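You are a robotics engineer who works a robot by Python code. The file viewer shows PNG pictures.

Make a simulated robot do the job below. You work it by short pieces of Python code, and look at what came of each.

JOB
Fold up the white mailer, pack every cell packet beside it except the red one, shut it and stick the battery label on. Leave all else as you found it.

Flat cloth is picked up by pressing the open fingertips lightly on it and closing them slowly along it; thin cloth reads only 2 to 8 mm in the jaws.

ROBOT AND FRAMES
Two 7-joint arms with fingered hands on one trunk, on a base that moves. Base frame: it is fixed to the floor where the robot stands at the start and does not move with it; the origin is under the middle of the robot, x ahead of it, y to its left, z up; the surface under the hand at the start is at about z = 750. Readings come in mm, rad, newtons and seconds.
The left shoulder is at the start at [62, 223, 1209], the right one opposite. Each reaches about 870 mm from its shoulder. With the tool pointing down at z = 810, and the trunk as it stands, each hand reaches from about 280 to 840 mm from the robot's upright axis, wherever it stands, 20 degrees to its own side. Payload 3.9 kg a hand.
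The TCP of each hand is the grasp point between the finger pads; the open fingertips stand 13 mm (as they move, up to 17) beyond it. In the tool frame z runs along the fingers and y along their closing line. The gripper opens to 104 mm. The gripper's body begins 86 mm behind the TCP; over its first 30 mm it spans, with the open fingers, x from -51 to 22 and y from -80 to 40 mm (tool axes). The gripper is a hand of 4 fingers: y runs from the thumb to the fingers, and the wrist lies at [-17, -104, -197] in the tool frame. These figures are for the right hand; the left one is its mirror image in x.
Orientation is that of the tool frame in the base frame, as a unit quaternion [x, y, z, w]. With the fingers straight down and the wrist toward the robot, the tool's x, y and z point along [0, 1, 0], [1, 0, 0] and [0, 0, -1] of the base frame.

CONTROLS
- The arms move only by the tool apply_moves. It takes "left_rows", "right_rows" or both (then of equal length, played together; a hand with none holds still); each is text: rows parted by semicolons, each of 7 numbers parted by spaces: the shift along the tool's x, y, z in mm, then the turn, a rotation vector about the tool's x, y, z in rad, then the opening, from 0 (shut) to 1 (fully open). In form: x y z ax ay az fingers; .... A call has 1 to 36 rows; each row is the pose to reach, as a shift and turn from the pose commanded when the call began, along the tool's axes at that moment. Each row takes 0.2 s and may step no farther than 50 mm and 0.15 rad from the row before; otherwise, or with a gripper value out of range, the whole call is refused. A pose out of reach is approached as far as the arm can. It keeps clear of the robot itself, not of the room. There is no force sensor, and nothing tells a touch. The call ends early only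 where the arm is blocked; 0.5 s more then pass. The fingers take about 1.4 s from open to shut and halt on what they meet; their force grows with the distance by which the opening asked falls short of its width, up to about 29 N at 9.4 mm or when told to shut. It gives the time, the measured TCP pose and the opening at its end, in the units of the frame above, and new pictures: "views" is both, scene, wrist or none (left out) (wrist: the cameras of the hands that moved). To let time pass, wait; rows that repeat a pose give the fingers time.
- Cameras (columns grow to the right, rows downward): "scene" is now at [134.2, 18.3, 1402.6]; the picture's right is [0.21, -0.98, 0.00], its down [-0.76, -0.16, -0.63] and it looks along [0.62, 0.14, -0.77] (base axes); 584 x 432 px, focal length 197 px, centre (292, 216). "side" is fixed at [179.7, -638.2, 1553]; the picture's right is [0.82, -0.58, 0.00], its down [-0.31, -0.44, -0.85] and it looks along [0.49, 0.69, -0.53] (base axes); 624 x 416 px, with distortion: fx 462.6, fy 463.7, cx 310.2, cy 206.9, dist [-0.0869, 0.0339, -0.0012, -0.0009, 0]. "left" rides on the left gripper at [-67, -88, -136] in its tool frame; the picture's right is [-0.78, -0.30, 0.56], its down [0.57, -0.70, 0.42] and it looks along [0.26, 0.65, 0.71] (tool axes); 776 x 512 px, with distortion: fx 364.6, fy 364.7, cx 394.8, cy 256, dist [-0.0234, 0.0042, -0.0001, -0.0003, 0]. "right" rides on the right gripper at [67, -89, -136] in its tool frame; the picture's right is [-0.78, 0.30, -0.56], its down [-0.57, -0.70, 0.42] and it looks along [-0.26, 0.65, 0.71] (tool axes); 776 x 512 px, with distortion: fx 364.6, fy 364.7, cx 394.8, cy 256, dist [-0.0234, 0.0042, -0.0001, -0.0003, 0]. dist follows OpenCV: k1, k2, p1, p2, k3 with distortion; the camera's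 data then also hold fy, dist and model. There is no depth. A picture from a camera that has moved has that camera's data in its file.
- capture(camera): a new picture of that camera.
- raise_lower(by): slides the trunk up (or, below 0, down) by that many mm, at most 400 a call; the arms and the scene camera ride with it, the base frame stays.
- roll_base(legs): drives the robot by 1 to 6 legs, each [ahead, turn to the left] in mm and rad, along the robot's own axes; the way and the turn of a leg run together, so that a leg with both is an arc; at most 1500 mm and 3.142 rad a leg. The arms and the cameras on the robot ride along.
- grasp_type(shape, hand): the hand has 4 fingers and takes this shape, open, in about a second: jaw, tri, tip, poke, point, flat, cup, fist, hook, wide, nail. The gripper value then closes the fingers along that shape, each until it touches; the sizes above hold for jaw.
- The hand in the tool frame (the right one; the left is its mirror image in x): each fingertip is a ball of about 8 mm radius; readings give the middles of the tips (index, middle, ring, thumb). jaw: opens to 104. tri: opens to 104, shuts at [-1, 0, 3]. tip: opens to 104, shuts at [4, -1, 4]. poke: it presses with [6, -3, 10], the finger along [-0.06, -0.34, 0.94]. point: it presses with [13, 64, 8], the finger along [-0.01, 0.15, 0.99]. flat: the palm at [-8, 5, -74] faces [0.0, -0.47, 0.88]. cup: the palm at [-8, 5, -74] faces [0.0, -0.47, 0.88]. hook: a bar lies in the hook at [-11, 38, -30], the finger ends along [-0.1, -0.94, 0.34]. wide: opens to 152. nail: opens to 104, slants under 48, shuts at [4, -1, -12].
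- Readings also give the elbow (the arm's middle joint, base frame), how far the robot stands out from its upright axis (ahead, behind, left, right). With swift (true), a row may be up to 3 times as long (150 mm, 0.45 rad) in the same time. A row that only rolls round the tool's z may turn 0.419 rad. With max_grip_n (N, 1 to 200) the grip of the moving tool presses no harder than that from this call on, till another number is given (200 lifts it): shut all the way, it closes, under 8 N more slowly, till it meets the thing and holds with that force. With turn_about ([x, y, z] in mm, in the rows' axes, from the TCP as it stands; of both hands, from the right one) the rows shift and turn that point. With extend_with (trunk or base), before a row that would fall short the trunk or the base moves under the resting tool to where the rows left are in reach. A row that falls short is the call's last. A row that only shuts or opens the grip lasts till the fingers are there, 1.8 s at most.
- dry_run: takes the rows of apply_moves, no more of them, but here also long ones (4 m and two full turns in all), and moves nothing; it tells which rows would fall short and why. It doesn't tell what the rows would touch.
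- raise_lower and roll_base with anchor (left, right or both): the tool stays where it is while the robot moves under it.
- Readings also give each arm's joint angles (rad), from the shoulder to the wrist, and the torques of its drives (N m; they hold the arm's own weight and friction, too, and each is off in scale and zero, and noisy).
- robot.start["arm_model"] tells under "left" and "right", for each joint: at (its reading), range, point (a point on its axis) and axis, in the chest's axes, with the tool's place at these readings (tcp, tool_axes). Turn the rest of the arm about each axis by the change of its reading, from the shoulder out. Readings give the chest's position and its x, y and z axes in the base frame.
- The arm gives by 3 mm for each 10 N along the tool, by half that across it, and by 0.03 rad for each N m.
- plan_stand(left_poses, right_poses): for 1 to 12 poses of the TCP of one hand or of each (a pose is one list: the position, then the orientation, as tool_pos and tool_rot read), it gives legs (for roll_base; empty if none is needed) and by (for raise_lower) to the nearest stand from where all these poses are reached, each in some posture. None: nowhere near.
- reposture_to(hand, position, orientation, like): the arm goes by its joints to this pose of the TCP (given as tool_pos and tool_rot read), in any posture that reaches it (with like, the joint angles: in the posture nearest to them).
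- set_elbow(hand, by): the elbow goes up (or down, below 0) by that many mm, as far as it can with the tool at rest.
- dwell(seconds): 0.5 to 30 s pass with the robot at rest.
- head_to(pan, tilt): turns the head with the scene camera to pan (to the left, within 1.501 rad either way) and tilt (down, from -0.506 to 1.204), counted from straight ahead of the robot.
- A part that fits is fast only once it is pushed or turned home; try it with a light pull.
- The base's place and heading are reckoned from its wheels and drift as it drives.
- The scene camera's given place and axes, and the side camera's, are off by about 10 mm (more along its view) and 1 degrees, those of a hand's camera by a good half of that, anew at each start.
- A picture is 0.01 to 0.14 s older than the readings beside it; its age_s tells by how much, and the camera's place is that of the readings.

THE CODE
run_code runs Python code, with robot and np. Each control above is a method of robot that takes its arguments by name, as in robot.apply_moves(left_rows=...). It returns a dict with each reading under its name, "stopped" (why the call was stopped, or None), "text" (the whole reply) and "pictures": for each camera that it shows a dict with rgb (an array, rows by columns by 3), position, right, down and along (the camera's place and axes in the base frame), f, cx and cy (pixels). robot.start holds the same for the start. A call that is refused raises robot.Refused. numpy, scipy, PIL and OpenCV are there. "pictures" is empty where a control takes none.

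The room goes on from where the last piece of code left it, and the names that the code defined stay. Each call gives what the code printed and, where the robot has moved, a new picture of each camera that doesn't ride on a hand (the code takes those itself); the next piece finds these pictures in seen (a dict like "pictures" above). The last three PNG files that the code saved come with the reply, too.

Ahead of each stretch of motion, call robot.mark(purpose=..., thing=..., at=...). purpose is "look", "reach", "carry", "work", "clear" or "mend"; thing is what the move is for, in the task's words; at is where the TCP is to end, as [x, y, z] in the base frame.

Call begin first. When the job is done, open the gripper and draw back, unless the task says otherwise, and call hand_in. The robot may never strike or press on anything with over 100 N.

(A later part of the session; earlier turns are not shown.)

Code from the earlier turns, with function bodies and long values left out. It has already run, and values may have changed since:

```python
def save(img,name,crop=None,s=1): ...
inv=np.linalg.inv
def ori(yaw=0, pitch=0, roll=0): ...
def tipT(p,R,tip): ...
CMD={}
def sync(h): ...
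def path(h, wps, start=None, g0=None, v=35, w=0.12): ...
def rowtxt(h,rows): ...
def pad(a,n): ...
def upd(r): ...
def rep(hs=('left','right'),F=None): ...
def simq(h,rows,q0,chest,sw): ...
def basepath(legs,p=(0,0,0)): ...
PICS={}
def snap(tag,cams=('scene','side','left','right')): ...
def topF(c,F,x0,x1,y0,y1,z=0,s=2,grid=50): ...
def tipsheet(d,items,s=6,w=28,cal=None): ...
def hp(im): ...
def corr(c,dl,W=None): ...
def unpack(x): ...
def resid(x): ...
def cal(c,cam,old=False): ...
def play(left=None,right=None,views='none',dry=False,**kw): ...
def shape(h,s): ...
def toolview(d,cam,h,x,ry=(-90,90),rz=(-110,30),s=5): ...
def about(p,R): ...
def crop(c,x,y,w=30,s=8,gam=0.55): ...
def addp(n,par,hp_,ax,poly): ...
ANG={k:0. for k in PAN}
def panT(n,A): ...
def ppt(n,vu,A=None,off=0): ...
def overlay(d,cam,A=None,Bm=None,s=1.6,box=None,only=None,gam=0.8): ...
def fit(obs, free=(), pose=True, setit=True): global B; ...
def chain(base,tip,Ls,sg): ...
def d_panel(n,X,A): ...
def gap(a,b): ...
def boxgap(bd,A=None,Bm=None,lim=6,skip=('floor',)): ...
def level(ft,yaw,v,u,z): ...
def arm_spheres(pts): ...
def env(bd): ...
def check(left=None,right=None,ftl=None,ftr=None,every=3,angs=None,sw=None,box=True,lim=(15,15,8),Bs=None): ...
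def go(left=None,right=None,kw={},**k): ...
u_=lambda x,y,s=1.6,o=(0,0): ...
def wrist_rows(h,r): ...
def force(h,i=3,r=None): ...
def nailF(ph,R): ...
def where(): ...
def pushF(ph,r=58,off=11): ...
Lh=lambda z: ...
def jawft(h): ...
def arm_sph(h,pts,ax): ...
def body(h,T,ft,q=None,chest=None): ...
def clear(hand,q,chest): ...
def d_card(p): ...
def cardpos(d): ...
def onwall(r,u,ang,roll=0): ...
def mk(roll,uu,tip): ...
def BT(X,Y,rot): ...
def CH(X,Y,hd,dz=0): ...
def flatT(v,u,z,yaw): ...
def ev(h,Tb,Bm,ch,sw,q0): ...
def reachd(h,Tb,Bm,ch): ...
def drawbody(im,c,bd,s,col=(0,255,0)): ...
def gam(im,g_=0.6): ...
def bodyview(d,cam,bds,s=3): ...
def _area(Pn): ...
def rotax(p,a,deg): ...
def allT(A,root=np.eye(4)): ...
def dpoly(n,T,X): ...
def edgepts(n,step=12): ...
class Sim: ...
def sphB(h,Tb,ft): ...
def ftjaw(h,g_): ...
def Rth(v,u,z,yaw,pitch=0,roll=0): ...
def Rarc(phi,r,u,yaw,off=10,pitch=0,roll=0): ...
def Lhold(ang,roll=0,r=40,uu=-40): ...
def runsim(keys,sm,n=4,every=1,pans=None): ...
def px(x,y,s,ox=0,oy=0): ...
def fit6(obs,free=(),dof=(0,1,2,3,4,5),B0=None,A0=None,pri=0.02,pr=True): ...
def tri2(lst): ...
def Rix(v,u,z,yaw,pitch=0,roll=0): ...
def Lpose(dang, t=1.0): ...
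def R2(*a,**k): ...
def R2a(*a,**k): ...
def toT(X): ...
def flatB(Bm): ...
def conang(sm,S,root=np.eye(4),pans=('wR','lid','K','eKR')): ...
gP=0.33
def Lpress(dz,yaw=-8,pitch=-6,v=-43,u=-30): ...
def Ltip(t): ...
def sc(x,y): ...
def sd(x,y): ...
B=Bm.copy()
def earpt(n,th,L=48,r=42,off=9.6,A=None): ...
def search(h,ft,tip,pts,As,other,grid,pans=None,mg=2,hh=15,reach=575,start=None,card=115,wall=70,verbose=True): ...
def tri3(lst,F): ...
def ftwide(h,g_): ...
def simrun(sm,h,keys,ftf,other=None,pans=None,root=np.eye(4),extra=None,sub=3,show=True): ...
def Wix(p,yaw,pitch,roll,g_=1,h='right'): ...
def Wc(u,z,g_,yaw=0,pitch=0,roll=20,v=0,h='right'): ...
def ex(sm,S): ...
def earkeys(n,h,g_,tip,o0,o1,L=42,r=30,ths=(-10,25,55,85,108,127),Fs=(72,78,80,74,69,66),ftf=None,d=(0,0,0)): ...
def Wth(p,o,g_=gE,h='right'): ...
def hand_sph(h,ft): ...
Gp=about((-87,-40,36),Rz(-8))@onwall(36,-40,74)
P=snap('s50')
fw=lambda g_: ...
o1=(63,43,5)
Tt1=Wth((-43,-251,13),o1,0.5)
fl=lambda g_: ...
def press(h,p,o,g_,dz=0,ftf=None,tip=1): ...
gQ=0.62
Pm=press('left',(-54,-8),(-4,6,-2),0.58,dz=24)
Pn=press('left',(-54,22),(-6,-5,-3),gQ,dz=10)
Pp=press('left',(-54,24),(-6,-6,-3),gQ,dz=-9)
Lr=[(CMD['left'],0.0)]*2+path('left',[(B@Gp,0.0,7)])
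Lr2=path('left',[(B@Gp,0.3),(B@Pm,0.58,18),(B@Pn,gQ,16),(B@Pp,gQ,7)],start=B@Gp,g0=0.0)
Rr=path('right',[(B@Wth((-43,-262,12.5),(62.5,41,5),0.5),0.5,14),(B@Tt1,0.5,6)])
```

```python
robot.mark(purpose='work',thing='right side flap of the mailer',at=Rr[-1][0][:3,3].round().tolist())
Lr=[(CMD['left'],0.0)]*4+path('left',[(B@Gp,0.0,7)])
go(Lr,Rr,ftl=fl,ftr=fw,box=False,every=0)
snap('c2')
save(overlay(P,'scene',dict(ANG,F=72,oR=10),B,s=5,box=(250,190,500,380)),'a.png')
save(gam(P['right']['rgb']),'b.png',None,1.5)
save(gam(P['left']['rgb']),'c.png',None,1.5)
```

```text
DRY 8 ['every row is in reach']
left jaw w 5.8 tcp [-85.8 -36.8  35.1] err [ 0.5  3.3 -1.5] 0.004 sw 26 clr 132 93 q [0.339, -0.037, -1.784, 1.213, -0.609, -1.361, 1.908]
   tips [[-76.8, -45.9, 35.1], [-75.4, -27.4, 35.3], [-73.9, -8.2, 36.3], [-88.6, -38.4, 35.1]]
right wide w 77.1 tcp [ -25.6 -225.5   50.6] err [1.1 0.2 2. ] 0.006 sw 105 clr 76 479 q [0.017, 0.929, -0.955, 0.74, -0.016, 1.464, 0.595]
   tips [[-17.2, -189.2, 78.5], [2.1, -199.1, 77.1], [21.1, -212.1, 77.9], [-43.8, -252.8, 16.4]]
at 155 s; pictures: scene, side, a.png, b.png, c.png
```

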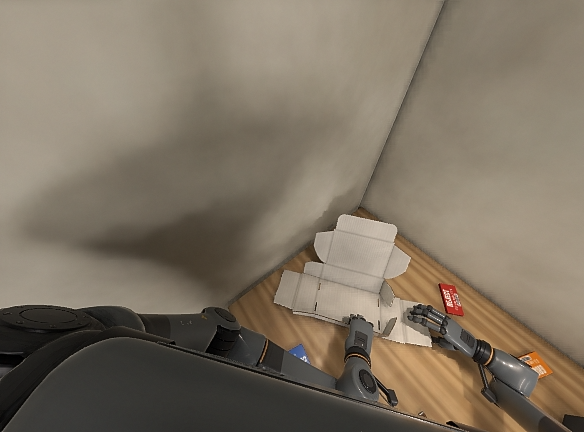

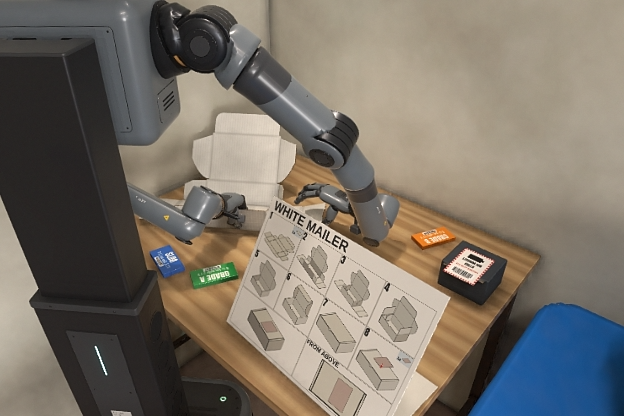

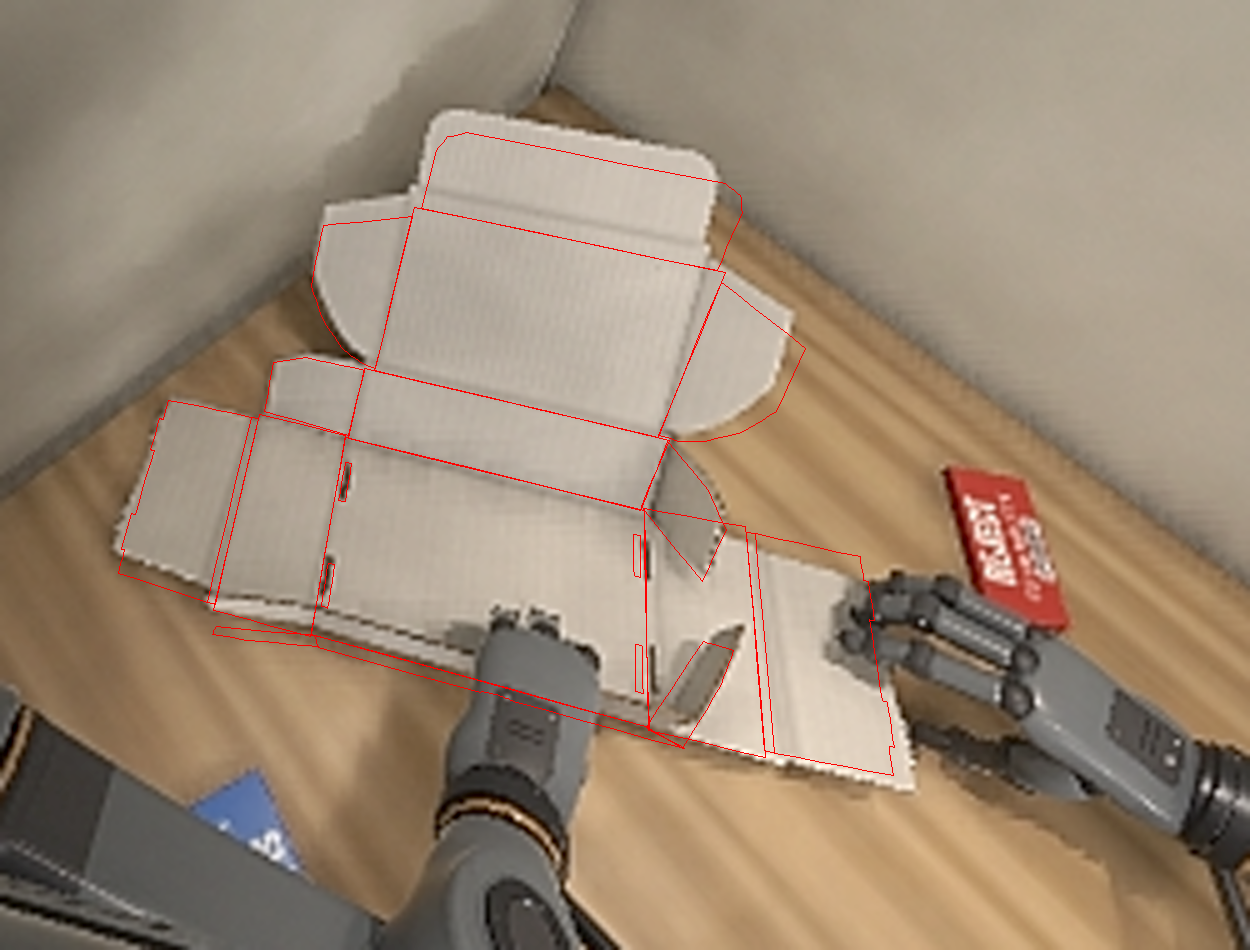

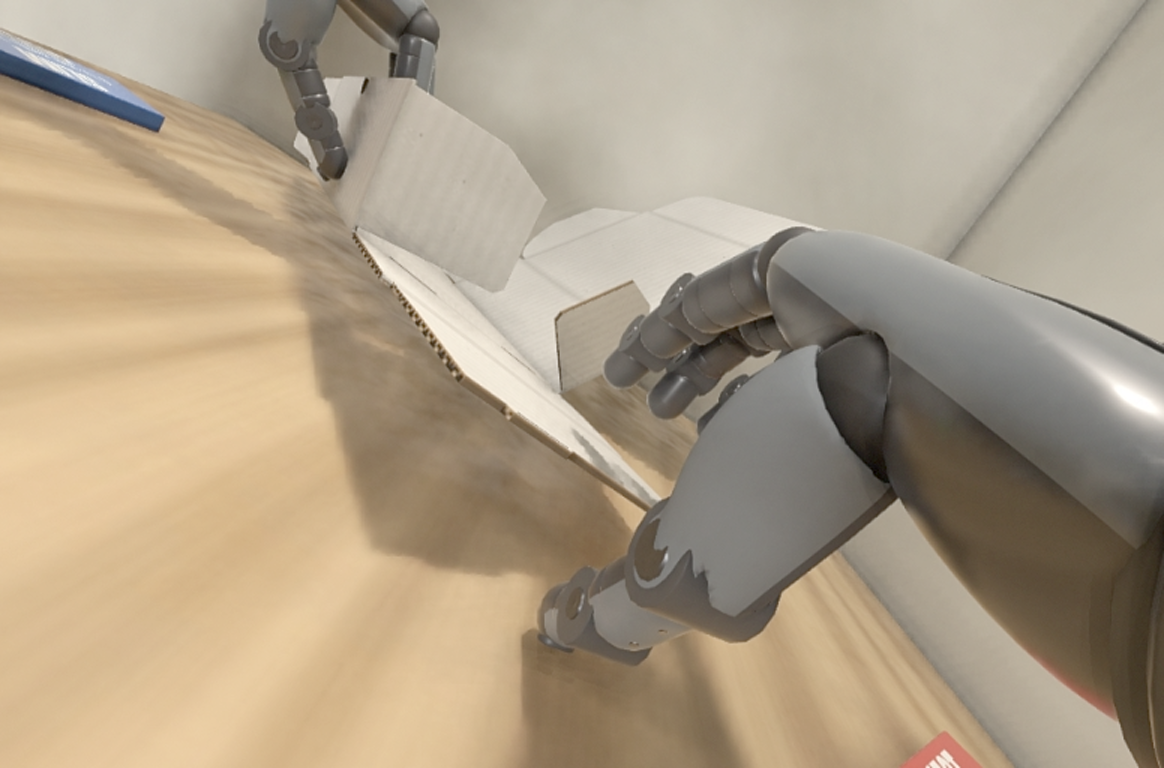

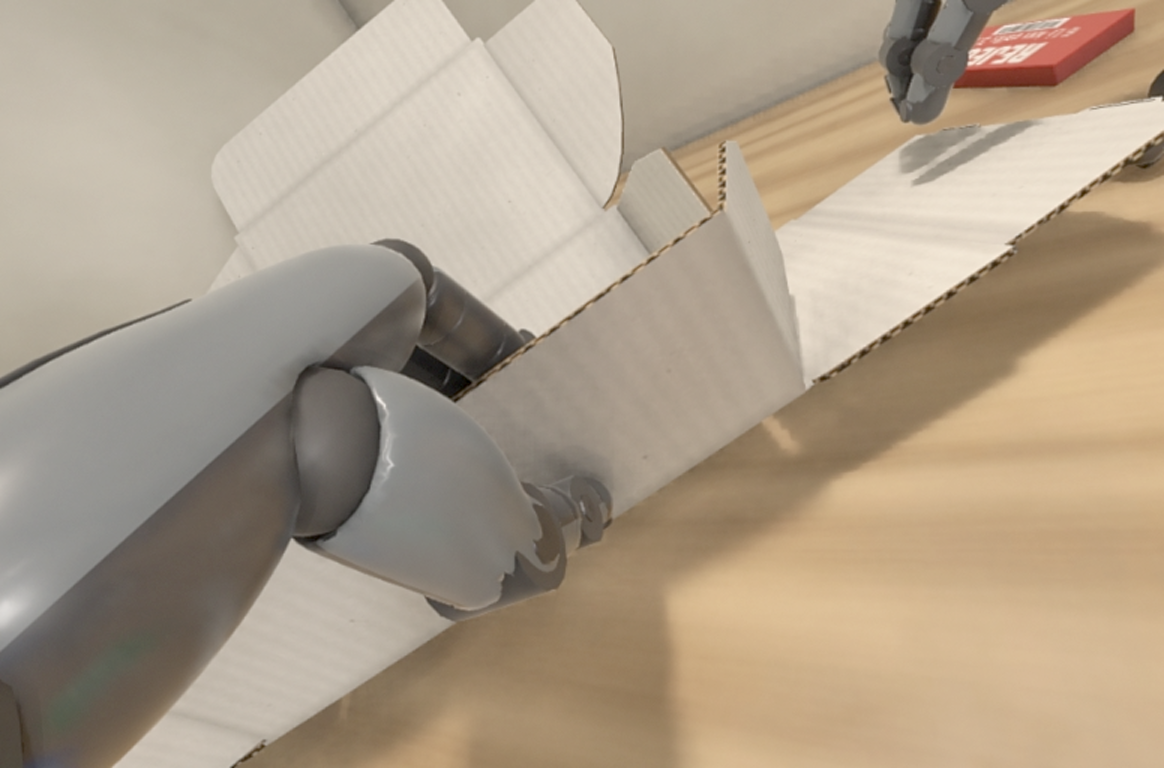

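```python
P=PICS['c2']
save(overlay(P,'scene',dict(ANG,F=72,oR=10),B,s=5,box=(250,190,500,380)),'a.png')
save(gam(P['right']['rgb']),'b.png',None,1.5)
save(gam(P['left']['rgb']),'c.png',None,1.5)
```

```text
at 155 s; pictures: a.png, b.png, c.png
```

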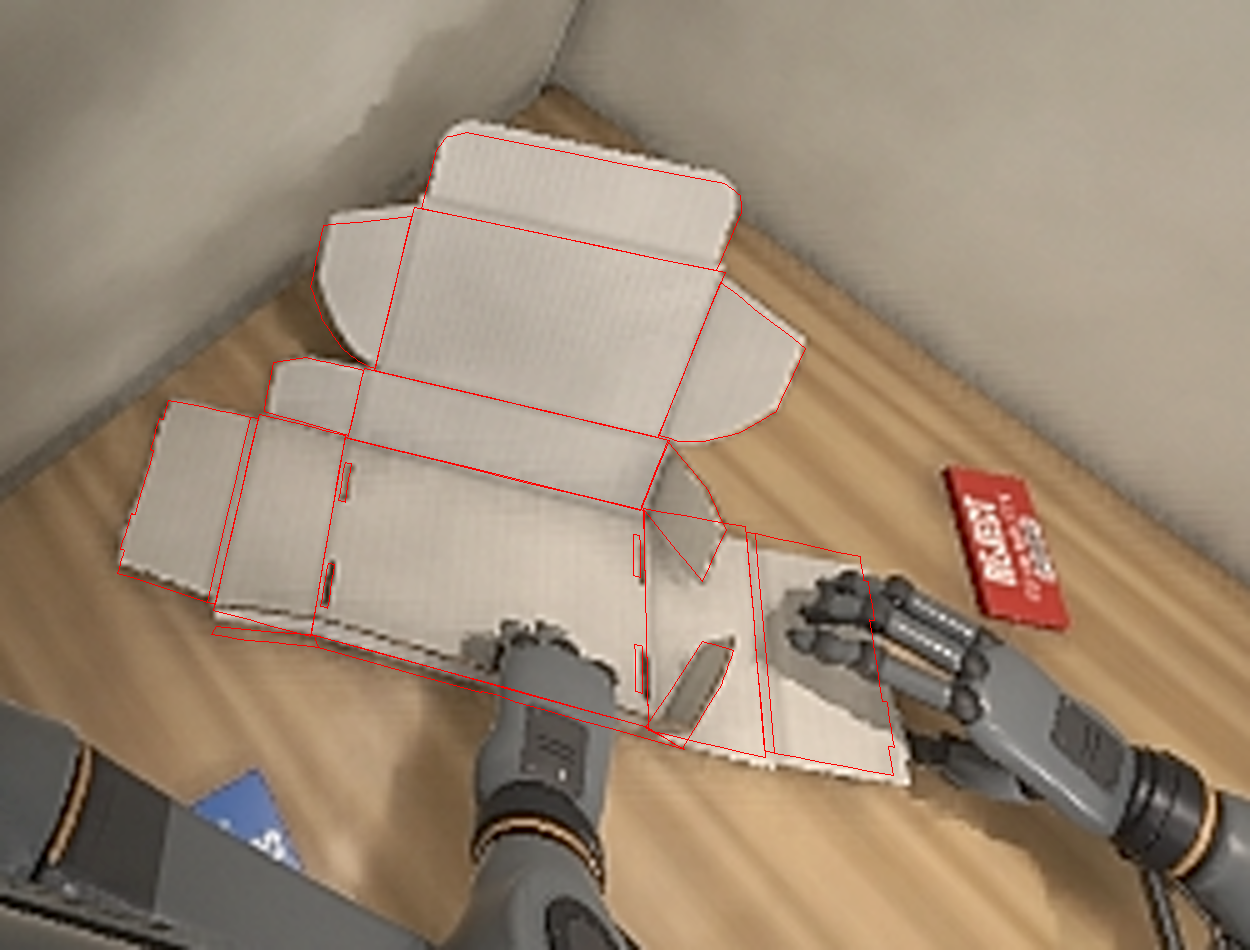

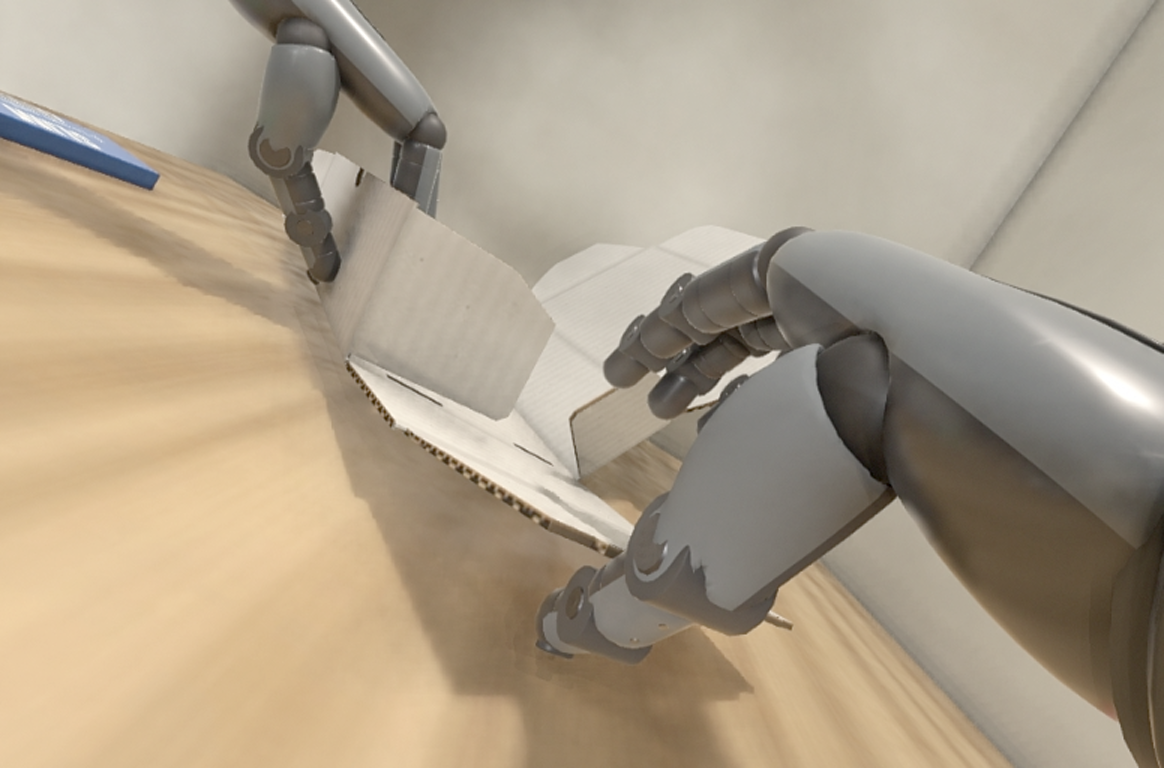

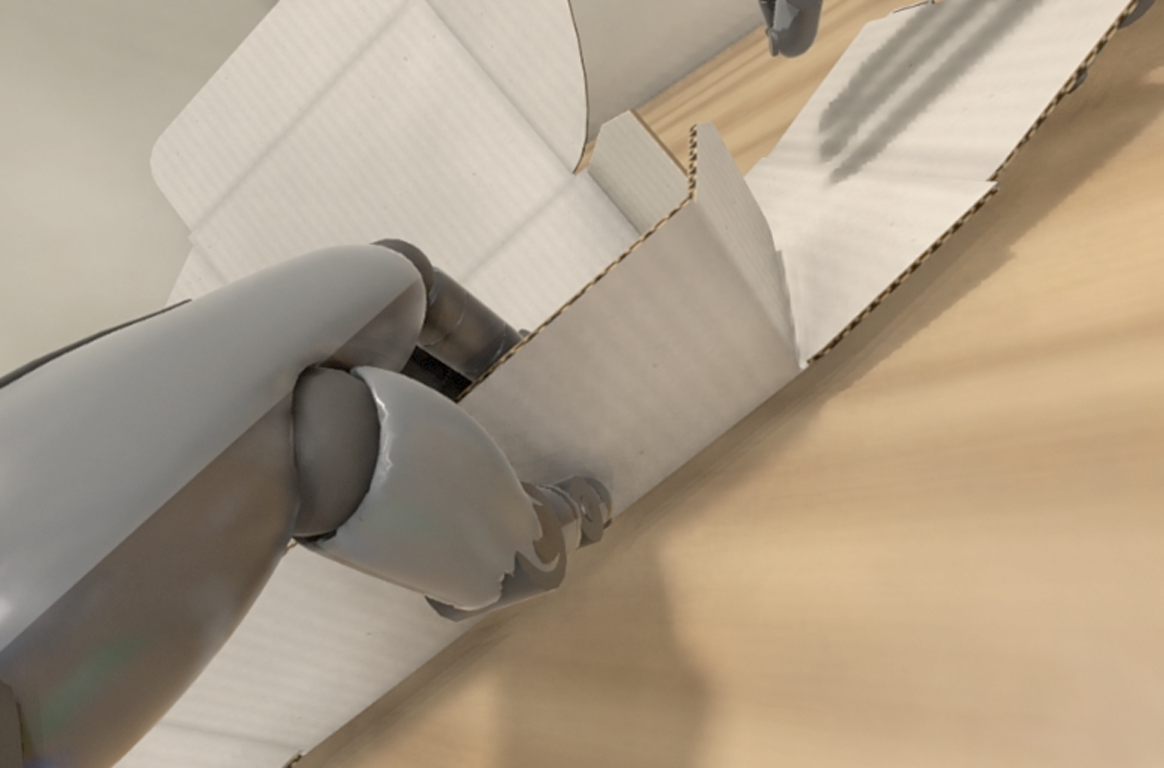

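```python
robot.mark(purpose='reach',thing='floor of the mailer (hold it down)',at=(B@Pp)[:3,3].round().tolist())
Lr2=path('left',[(B@Gp,0.25),(B@Pm,0.58,18),(B@Pn,gQ,16),(B@Pp,gQ,7)])
go(Lr2,None,ftl=fl,ftr=fw,box=False,every=0)
P=snap('c3')
save(overlay(P,'scene',dict(ANG,F=68,oR=14),B,s=5,box=(250,190,500,380)),'a.png')
save(overlay(P,'right',dict(ANG,F=68,oR=14),B,s=1.5),'b.png')
save(overlay(P,'left',dict(ANG,F=68,oR=14),B,s=1.5),'c.png')
```

```text
DRY 11 ['every row is in reach']
left jaw w 62.4 tcp [-93.8  16.2  18.1] err [ 0.7 -1.4  7.7] 0.016 sw 26 clr 193 45 q [0.319, 0.166, -1.616, 1.492, -0.274, -1.271, 1.682]
   tips [[-56.7, 1.5, 10.4], [-54.1, 22.6, 10.7], [-51.5, 44.5, 11.8], [-135.0, 20.4, 19.1]]
at 159 s; pictures: scene, side, a.png, b.png, c.png
```

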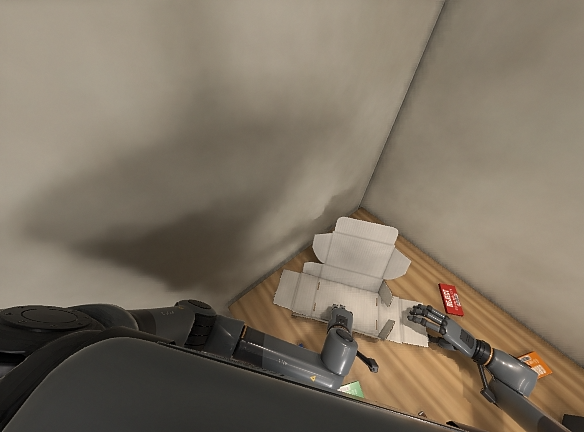

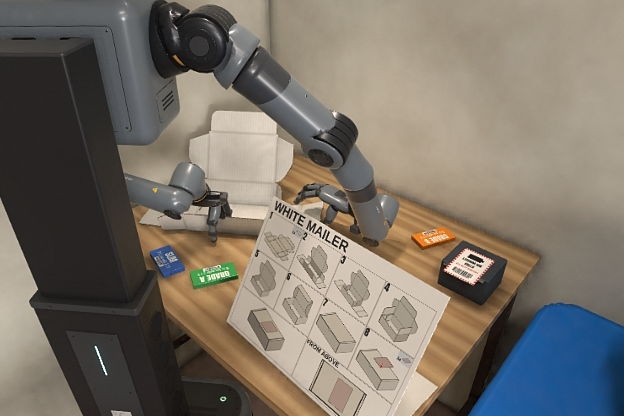

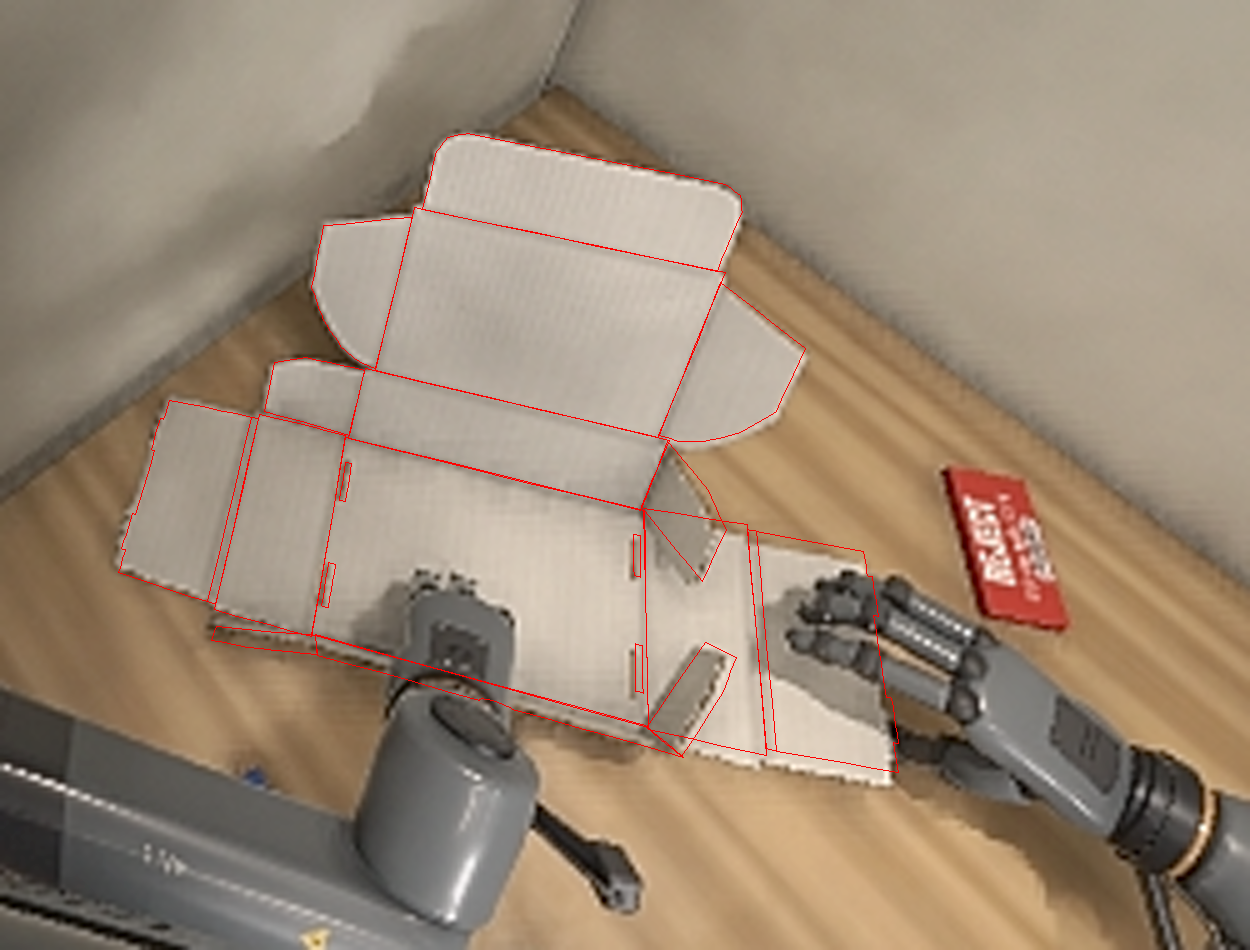

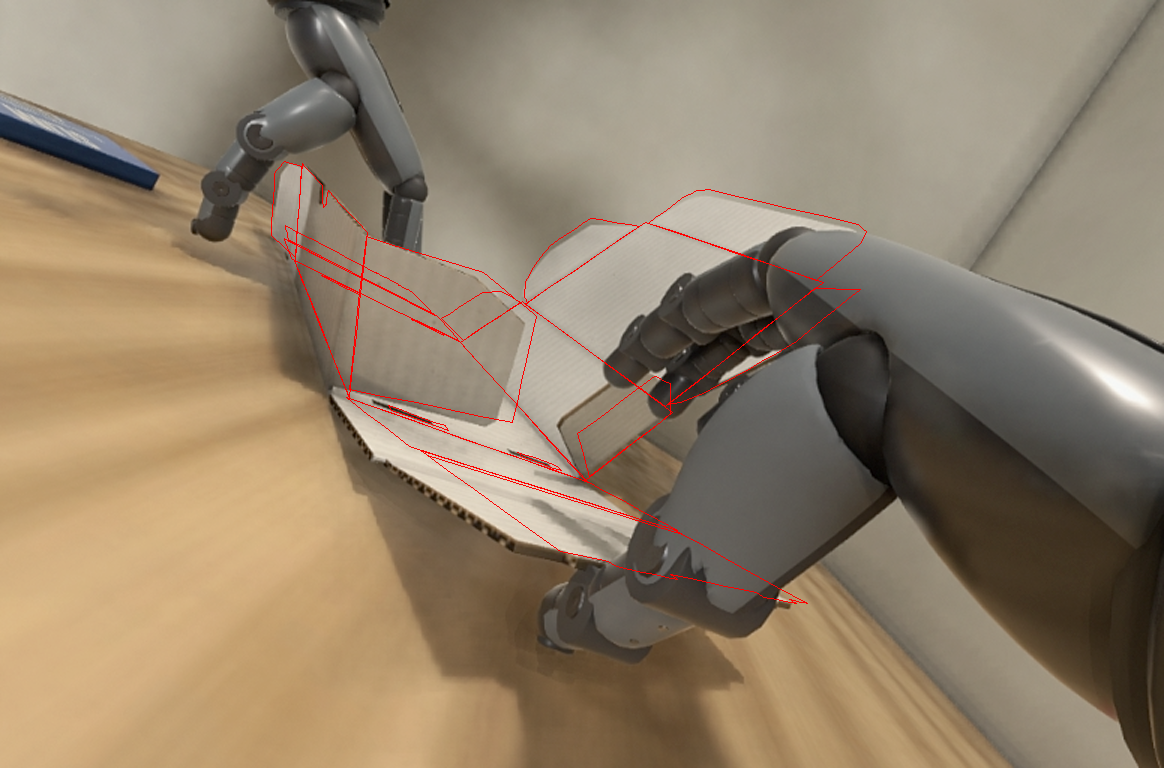

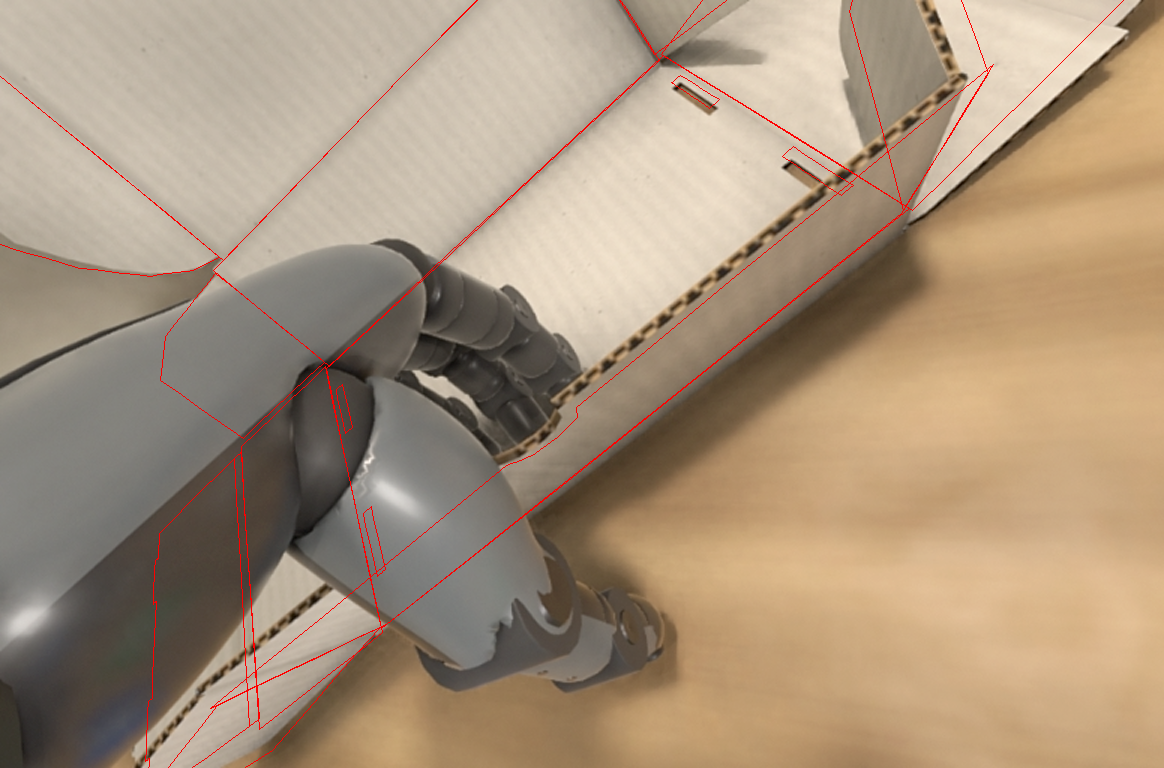

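```python
obs=[(P,'left','floor',(75.5,-116.5),px(660,61,1.5,0,0)),(P,'left','floor',(39.5,-112),px(696,97,1.5,0,0)),(P,'left','oR',(-77,-190),px(1128,34,1.5,0,0)),(P,'left','F',(-146.5,-115.5),px(962,77,1.5,0,0)),
(P,'right','oR',(-77,-190),px(372,457,1.5,0,0)),(P,'right','oR',(-77,-118),px(331,392,1.5,0,0)),(P,'right','iR',(-70,-265.5),px(515,546,1.5,0,0)),(P,'right','eFR',(-79,-186.5),px(497,423,1.5,0,0)),(P,'right','eFR',(-129,-186.5),px(525,324,1.5,0,0)),
(P,'right','eKR',(79,-186.5),px(559,424,1.5,0,0)),
(P,'scene','iL',(70,265.5),px(169,401,5,250,190)),(P,'scene','iL',(-70,265.5),px(118,568,5,250,190)),(P,'scene','iR',(-70,-265.5),px(892,784,5,250,190)),(P,'scene','wR',(267,-169),px(805,349,5,250,190)),(P,'scene','wL',(267,169),px(322,221,5,250,190))]
Bm51,A51=fit6(obs,free=('F','oR','iR','eFR','eKR','K'),dof=(0,1,5),A0=dict(ANG,oR=10))
save(overlay(P,'scene',A51,Bm51,s=5,box=(250,190,500,380)),'a.png')
save(overlay(P,'right',A51,Bm51,s=1.5),'b.png')
save(overlay(P,'left',A51,Bm51,s=1.5),'c.png')
```

```text
pose [-13.4  21.6   0.    0.    0.    4.7] {'F': 71.1, 'oR': 8.7, 'iR': 0.2, 'eFR': 51.2, 'eKR': 60.5, 'K': 21.1} res [-27.1  27.9 -27.6  25.4 -40.5  12.3 -19.1  22.2  15.2  -8.7   0.6  -8.   10.3  11.3  -5.9  -2.5  -5.2  -5.3  43.7 -19.8 191.4 158.3 193.2 161.7 193.9 145.9 175.7 135.6 191.1 150.7]
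at 159 s; pictures: a.png, b.png, c.png
```

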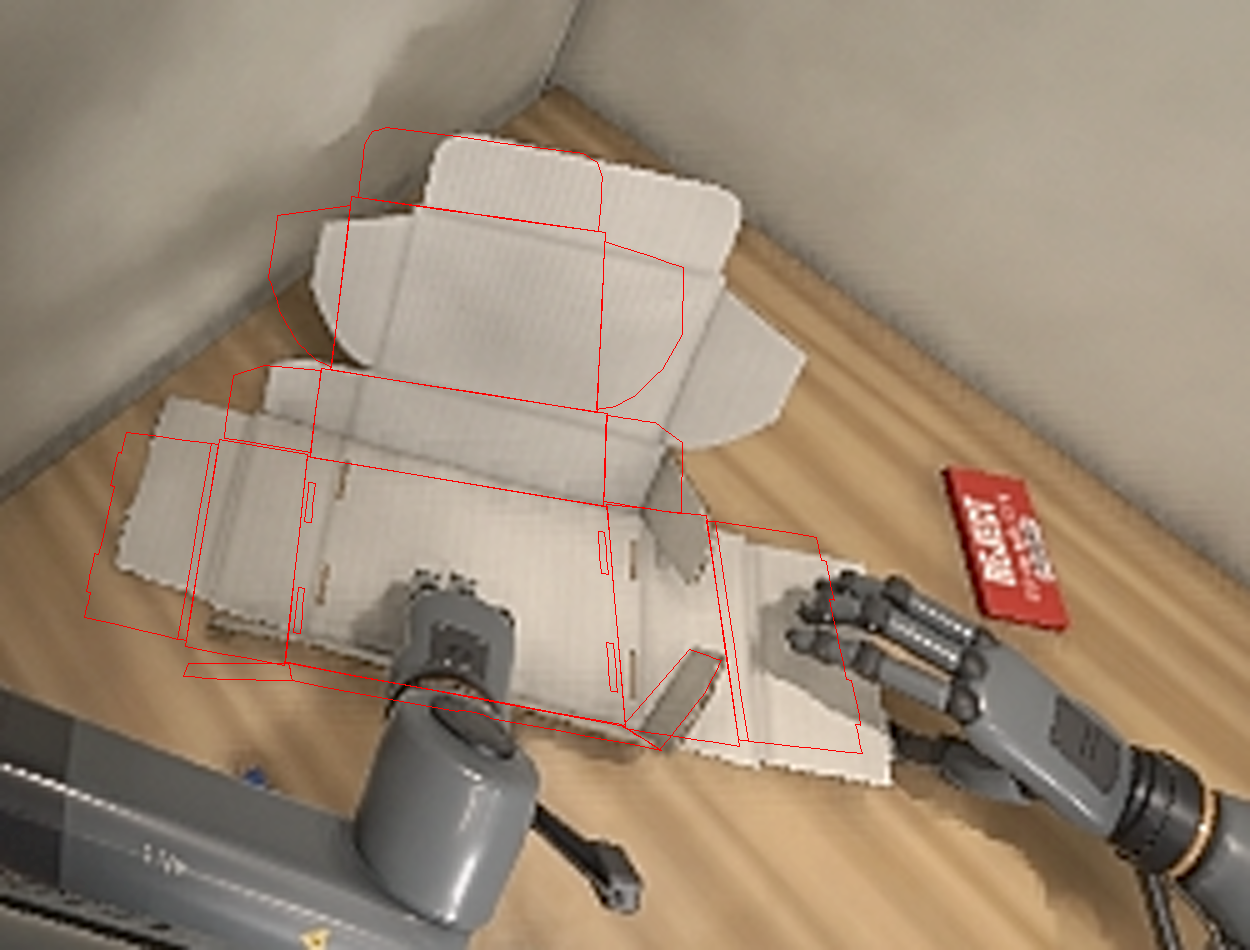

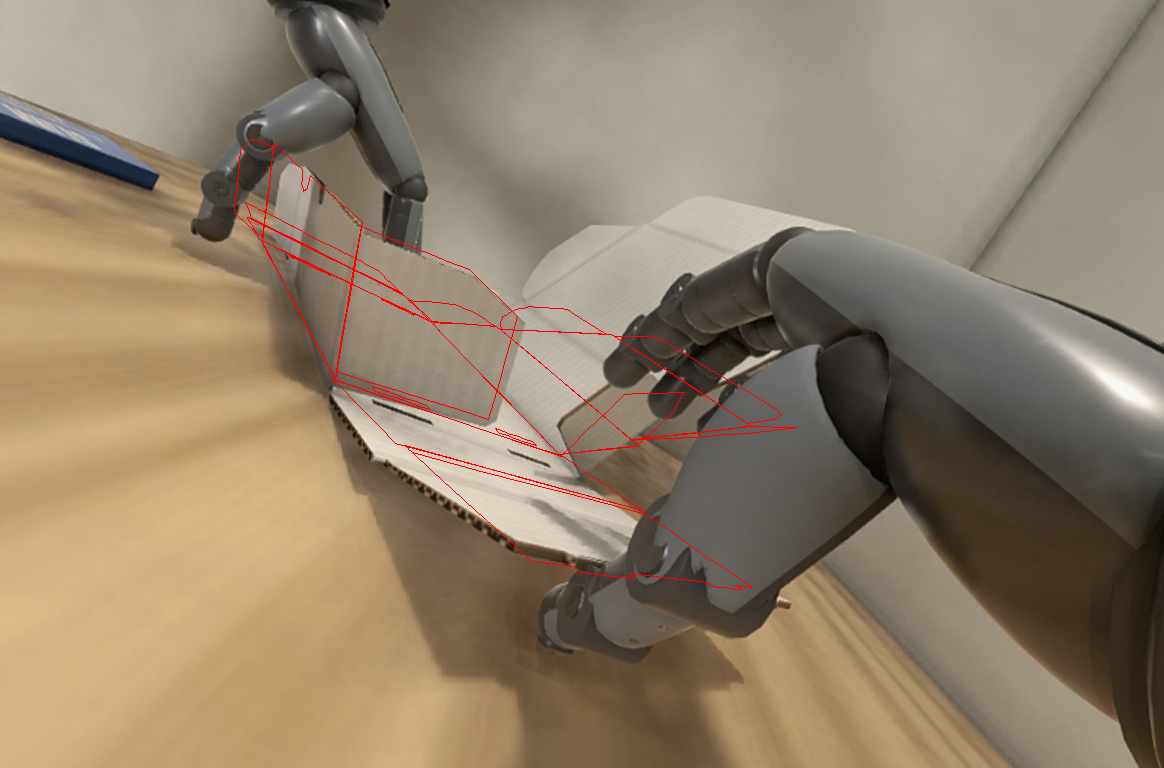

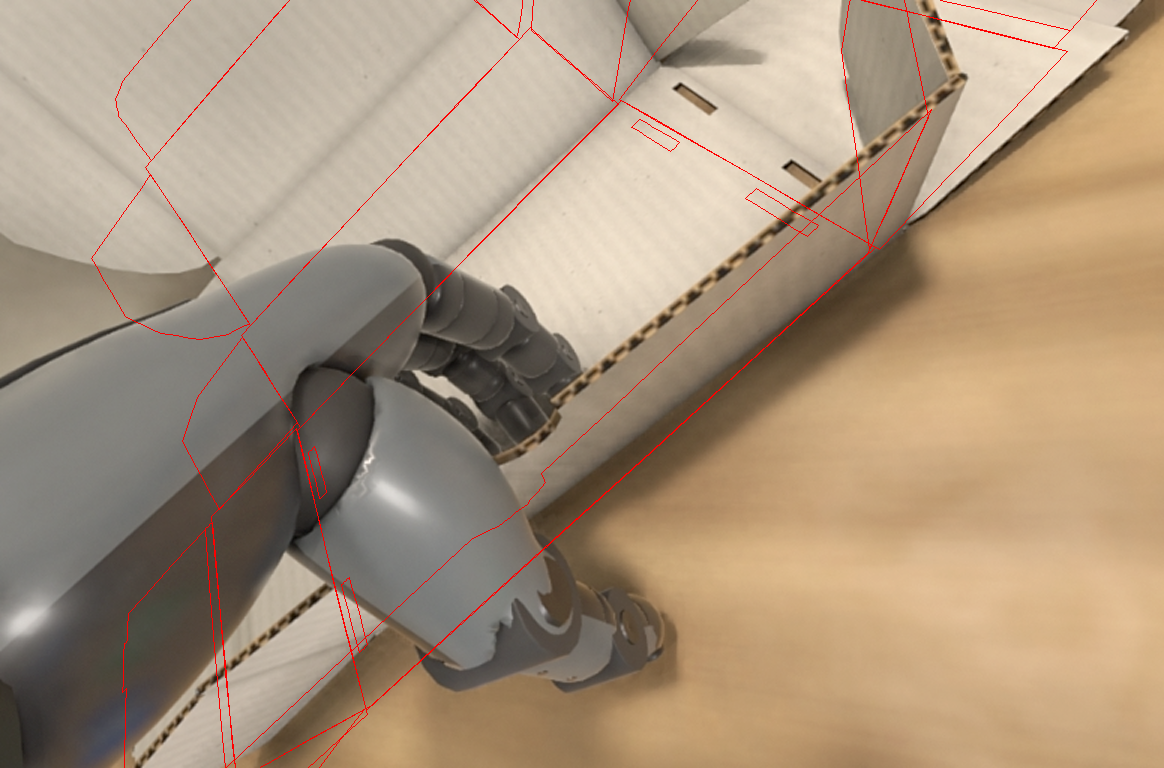

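```python
SB=(250,190,500,380)
def ps(x,y): return px(x,y,5,SB[0]*5,SB[1]*5)
def ph(x,y): return px(x,y,1.5)
def views(A,Bm=None,cams=('scene','right','left'),only=None):
    for c,n in zip(cams,'abc'):
        save(overlay(P,c,A,Bm,s=5,box=SB,only=only) if c=='scene' else overlay(P,c,A,Bm,s=1.5 if c!='side' else 2,only=only),n+'.png')
obs=obs[:10]+[(P,'scene','iL',(70,265.5),ps(169,401)),(P,'scene','iL',(-70,265.5),ps(118,568)),(P,'scene','iR',(-70,-265.5),ps(892,784)),(P,'scene','wR',(267,-169),ps(805,349)),(P,'scene','wL',(267,169),ps(322,221))]
Bm51,A51=fit6(obs,free=('F','oR','iR','eFR','eKR','K'),dof=(0,1,5),A0=dict(ANG,oR=10))
views(A51,Bm51)
```

```text
pose [-1.5  3.5  0.   0.   0.  -1.4] {'F': 73.0, 'oR': 7.9, 'iR': 9.9, 'eFR': 61.9, 'eKR': 67.7, 'K': 63.0} res [ 1.9  1.9 -0.6  1.4  1.4  3.   0.6 -0.6  3.2 -1.2  1.4 -2.  -0.  -0.   0.2  1.6  2.5 -2.1  0.9 -0.8 -0.1 -1.4 -0.8 -0.8 -0.8  0.2  0.5  2.   0.4  0.7]
at 159 s; pictures: a.png, b.png, c.png
```

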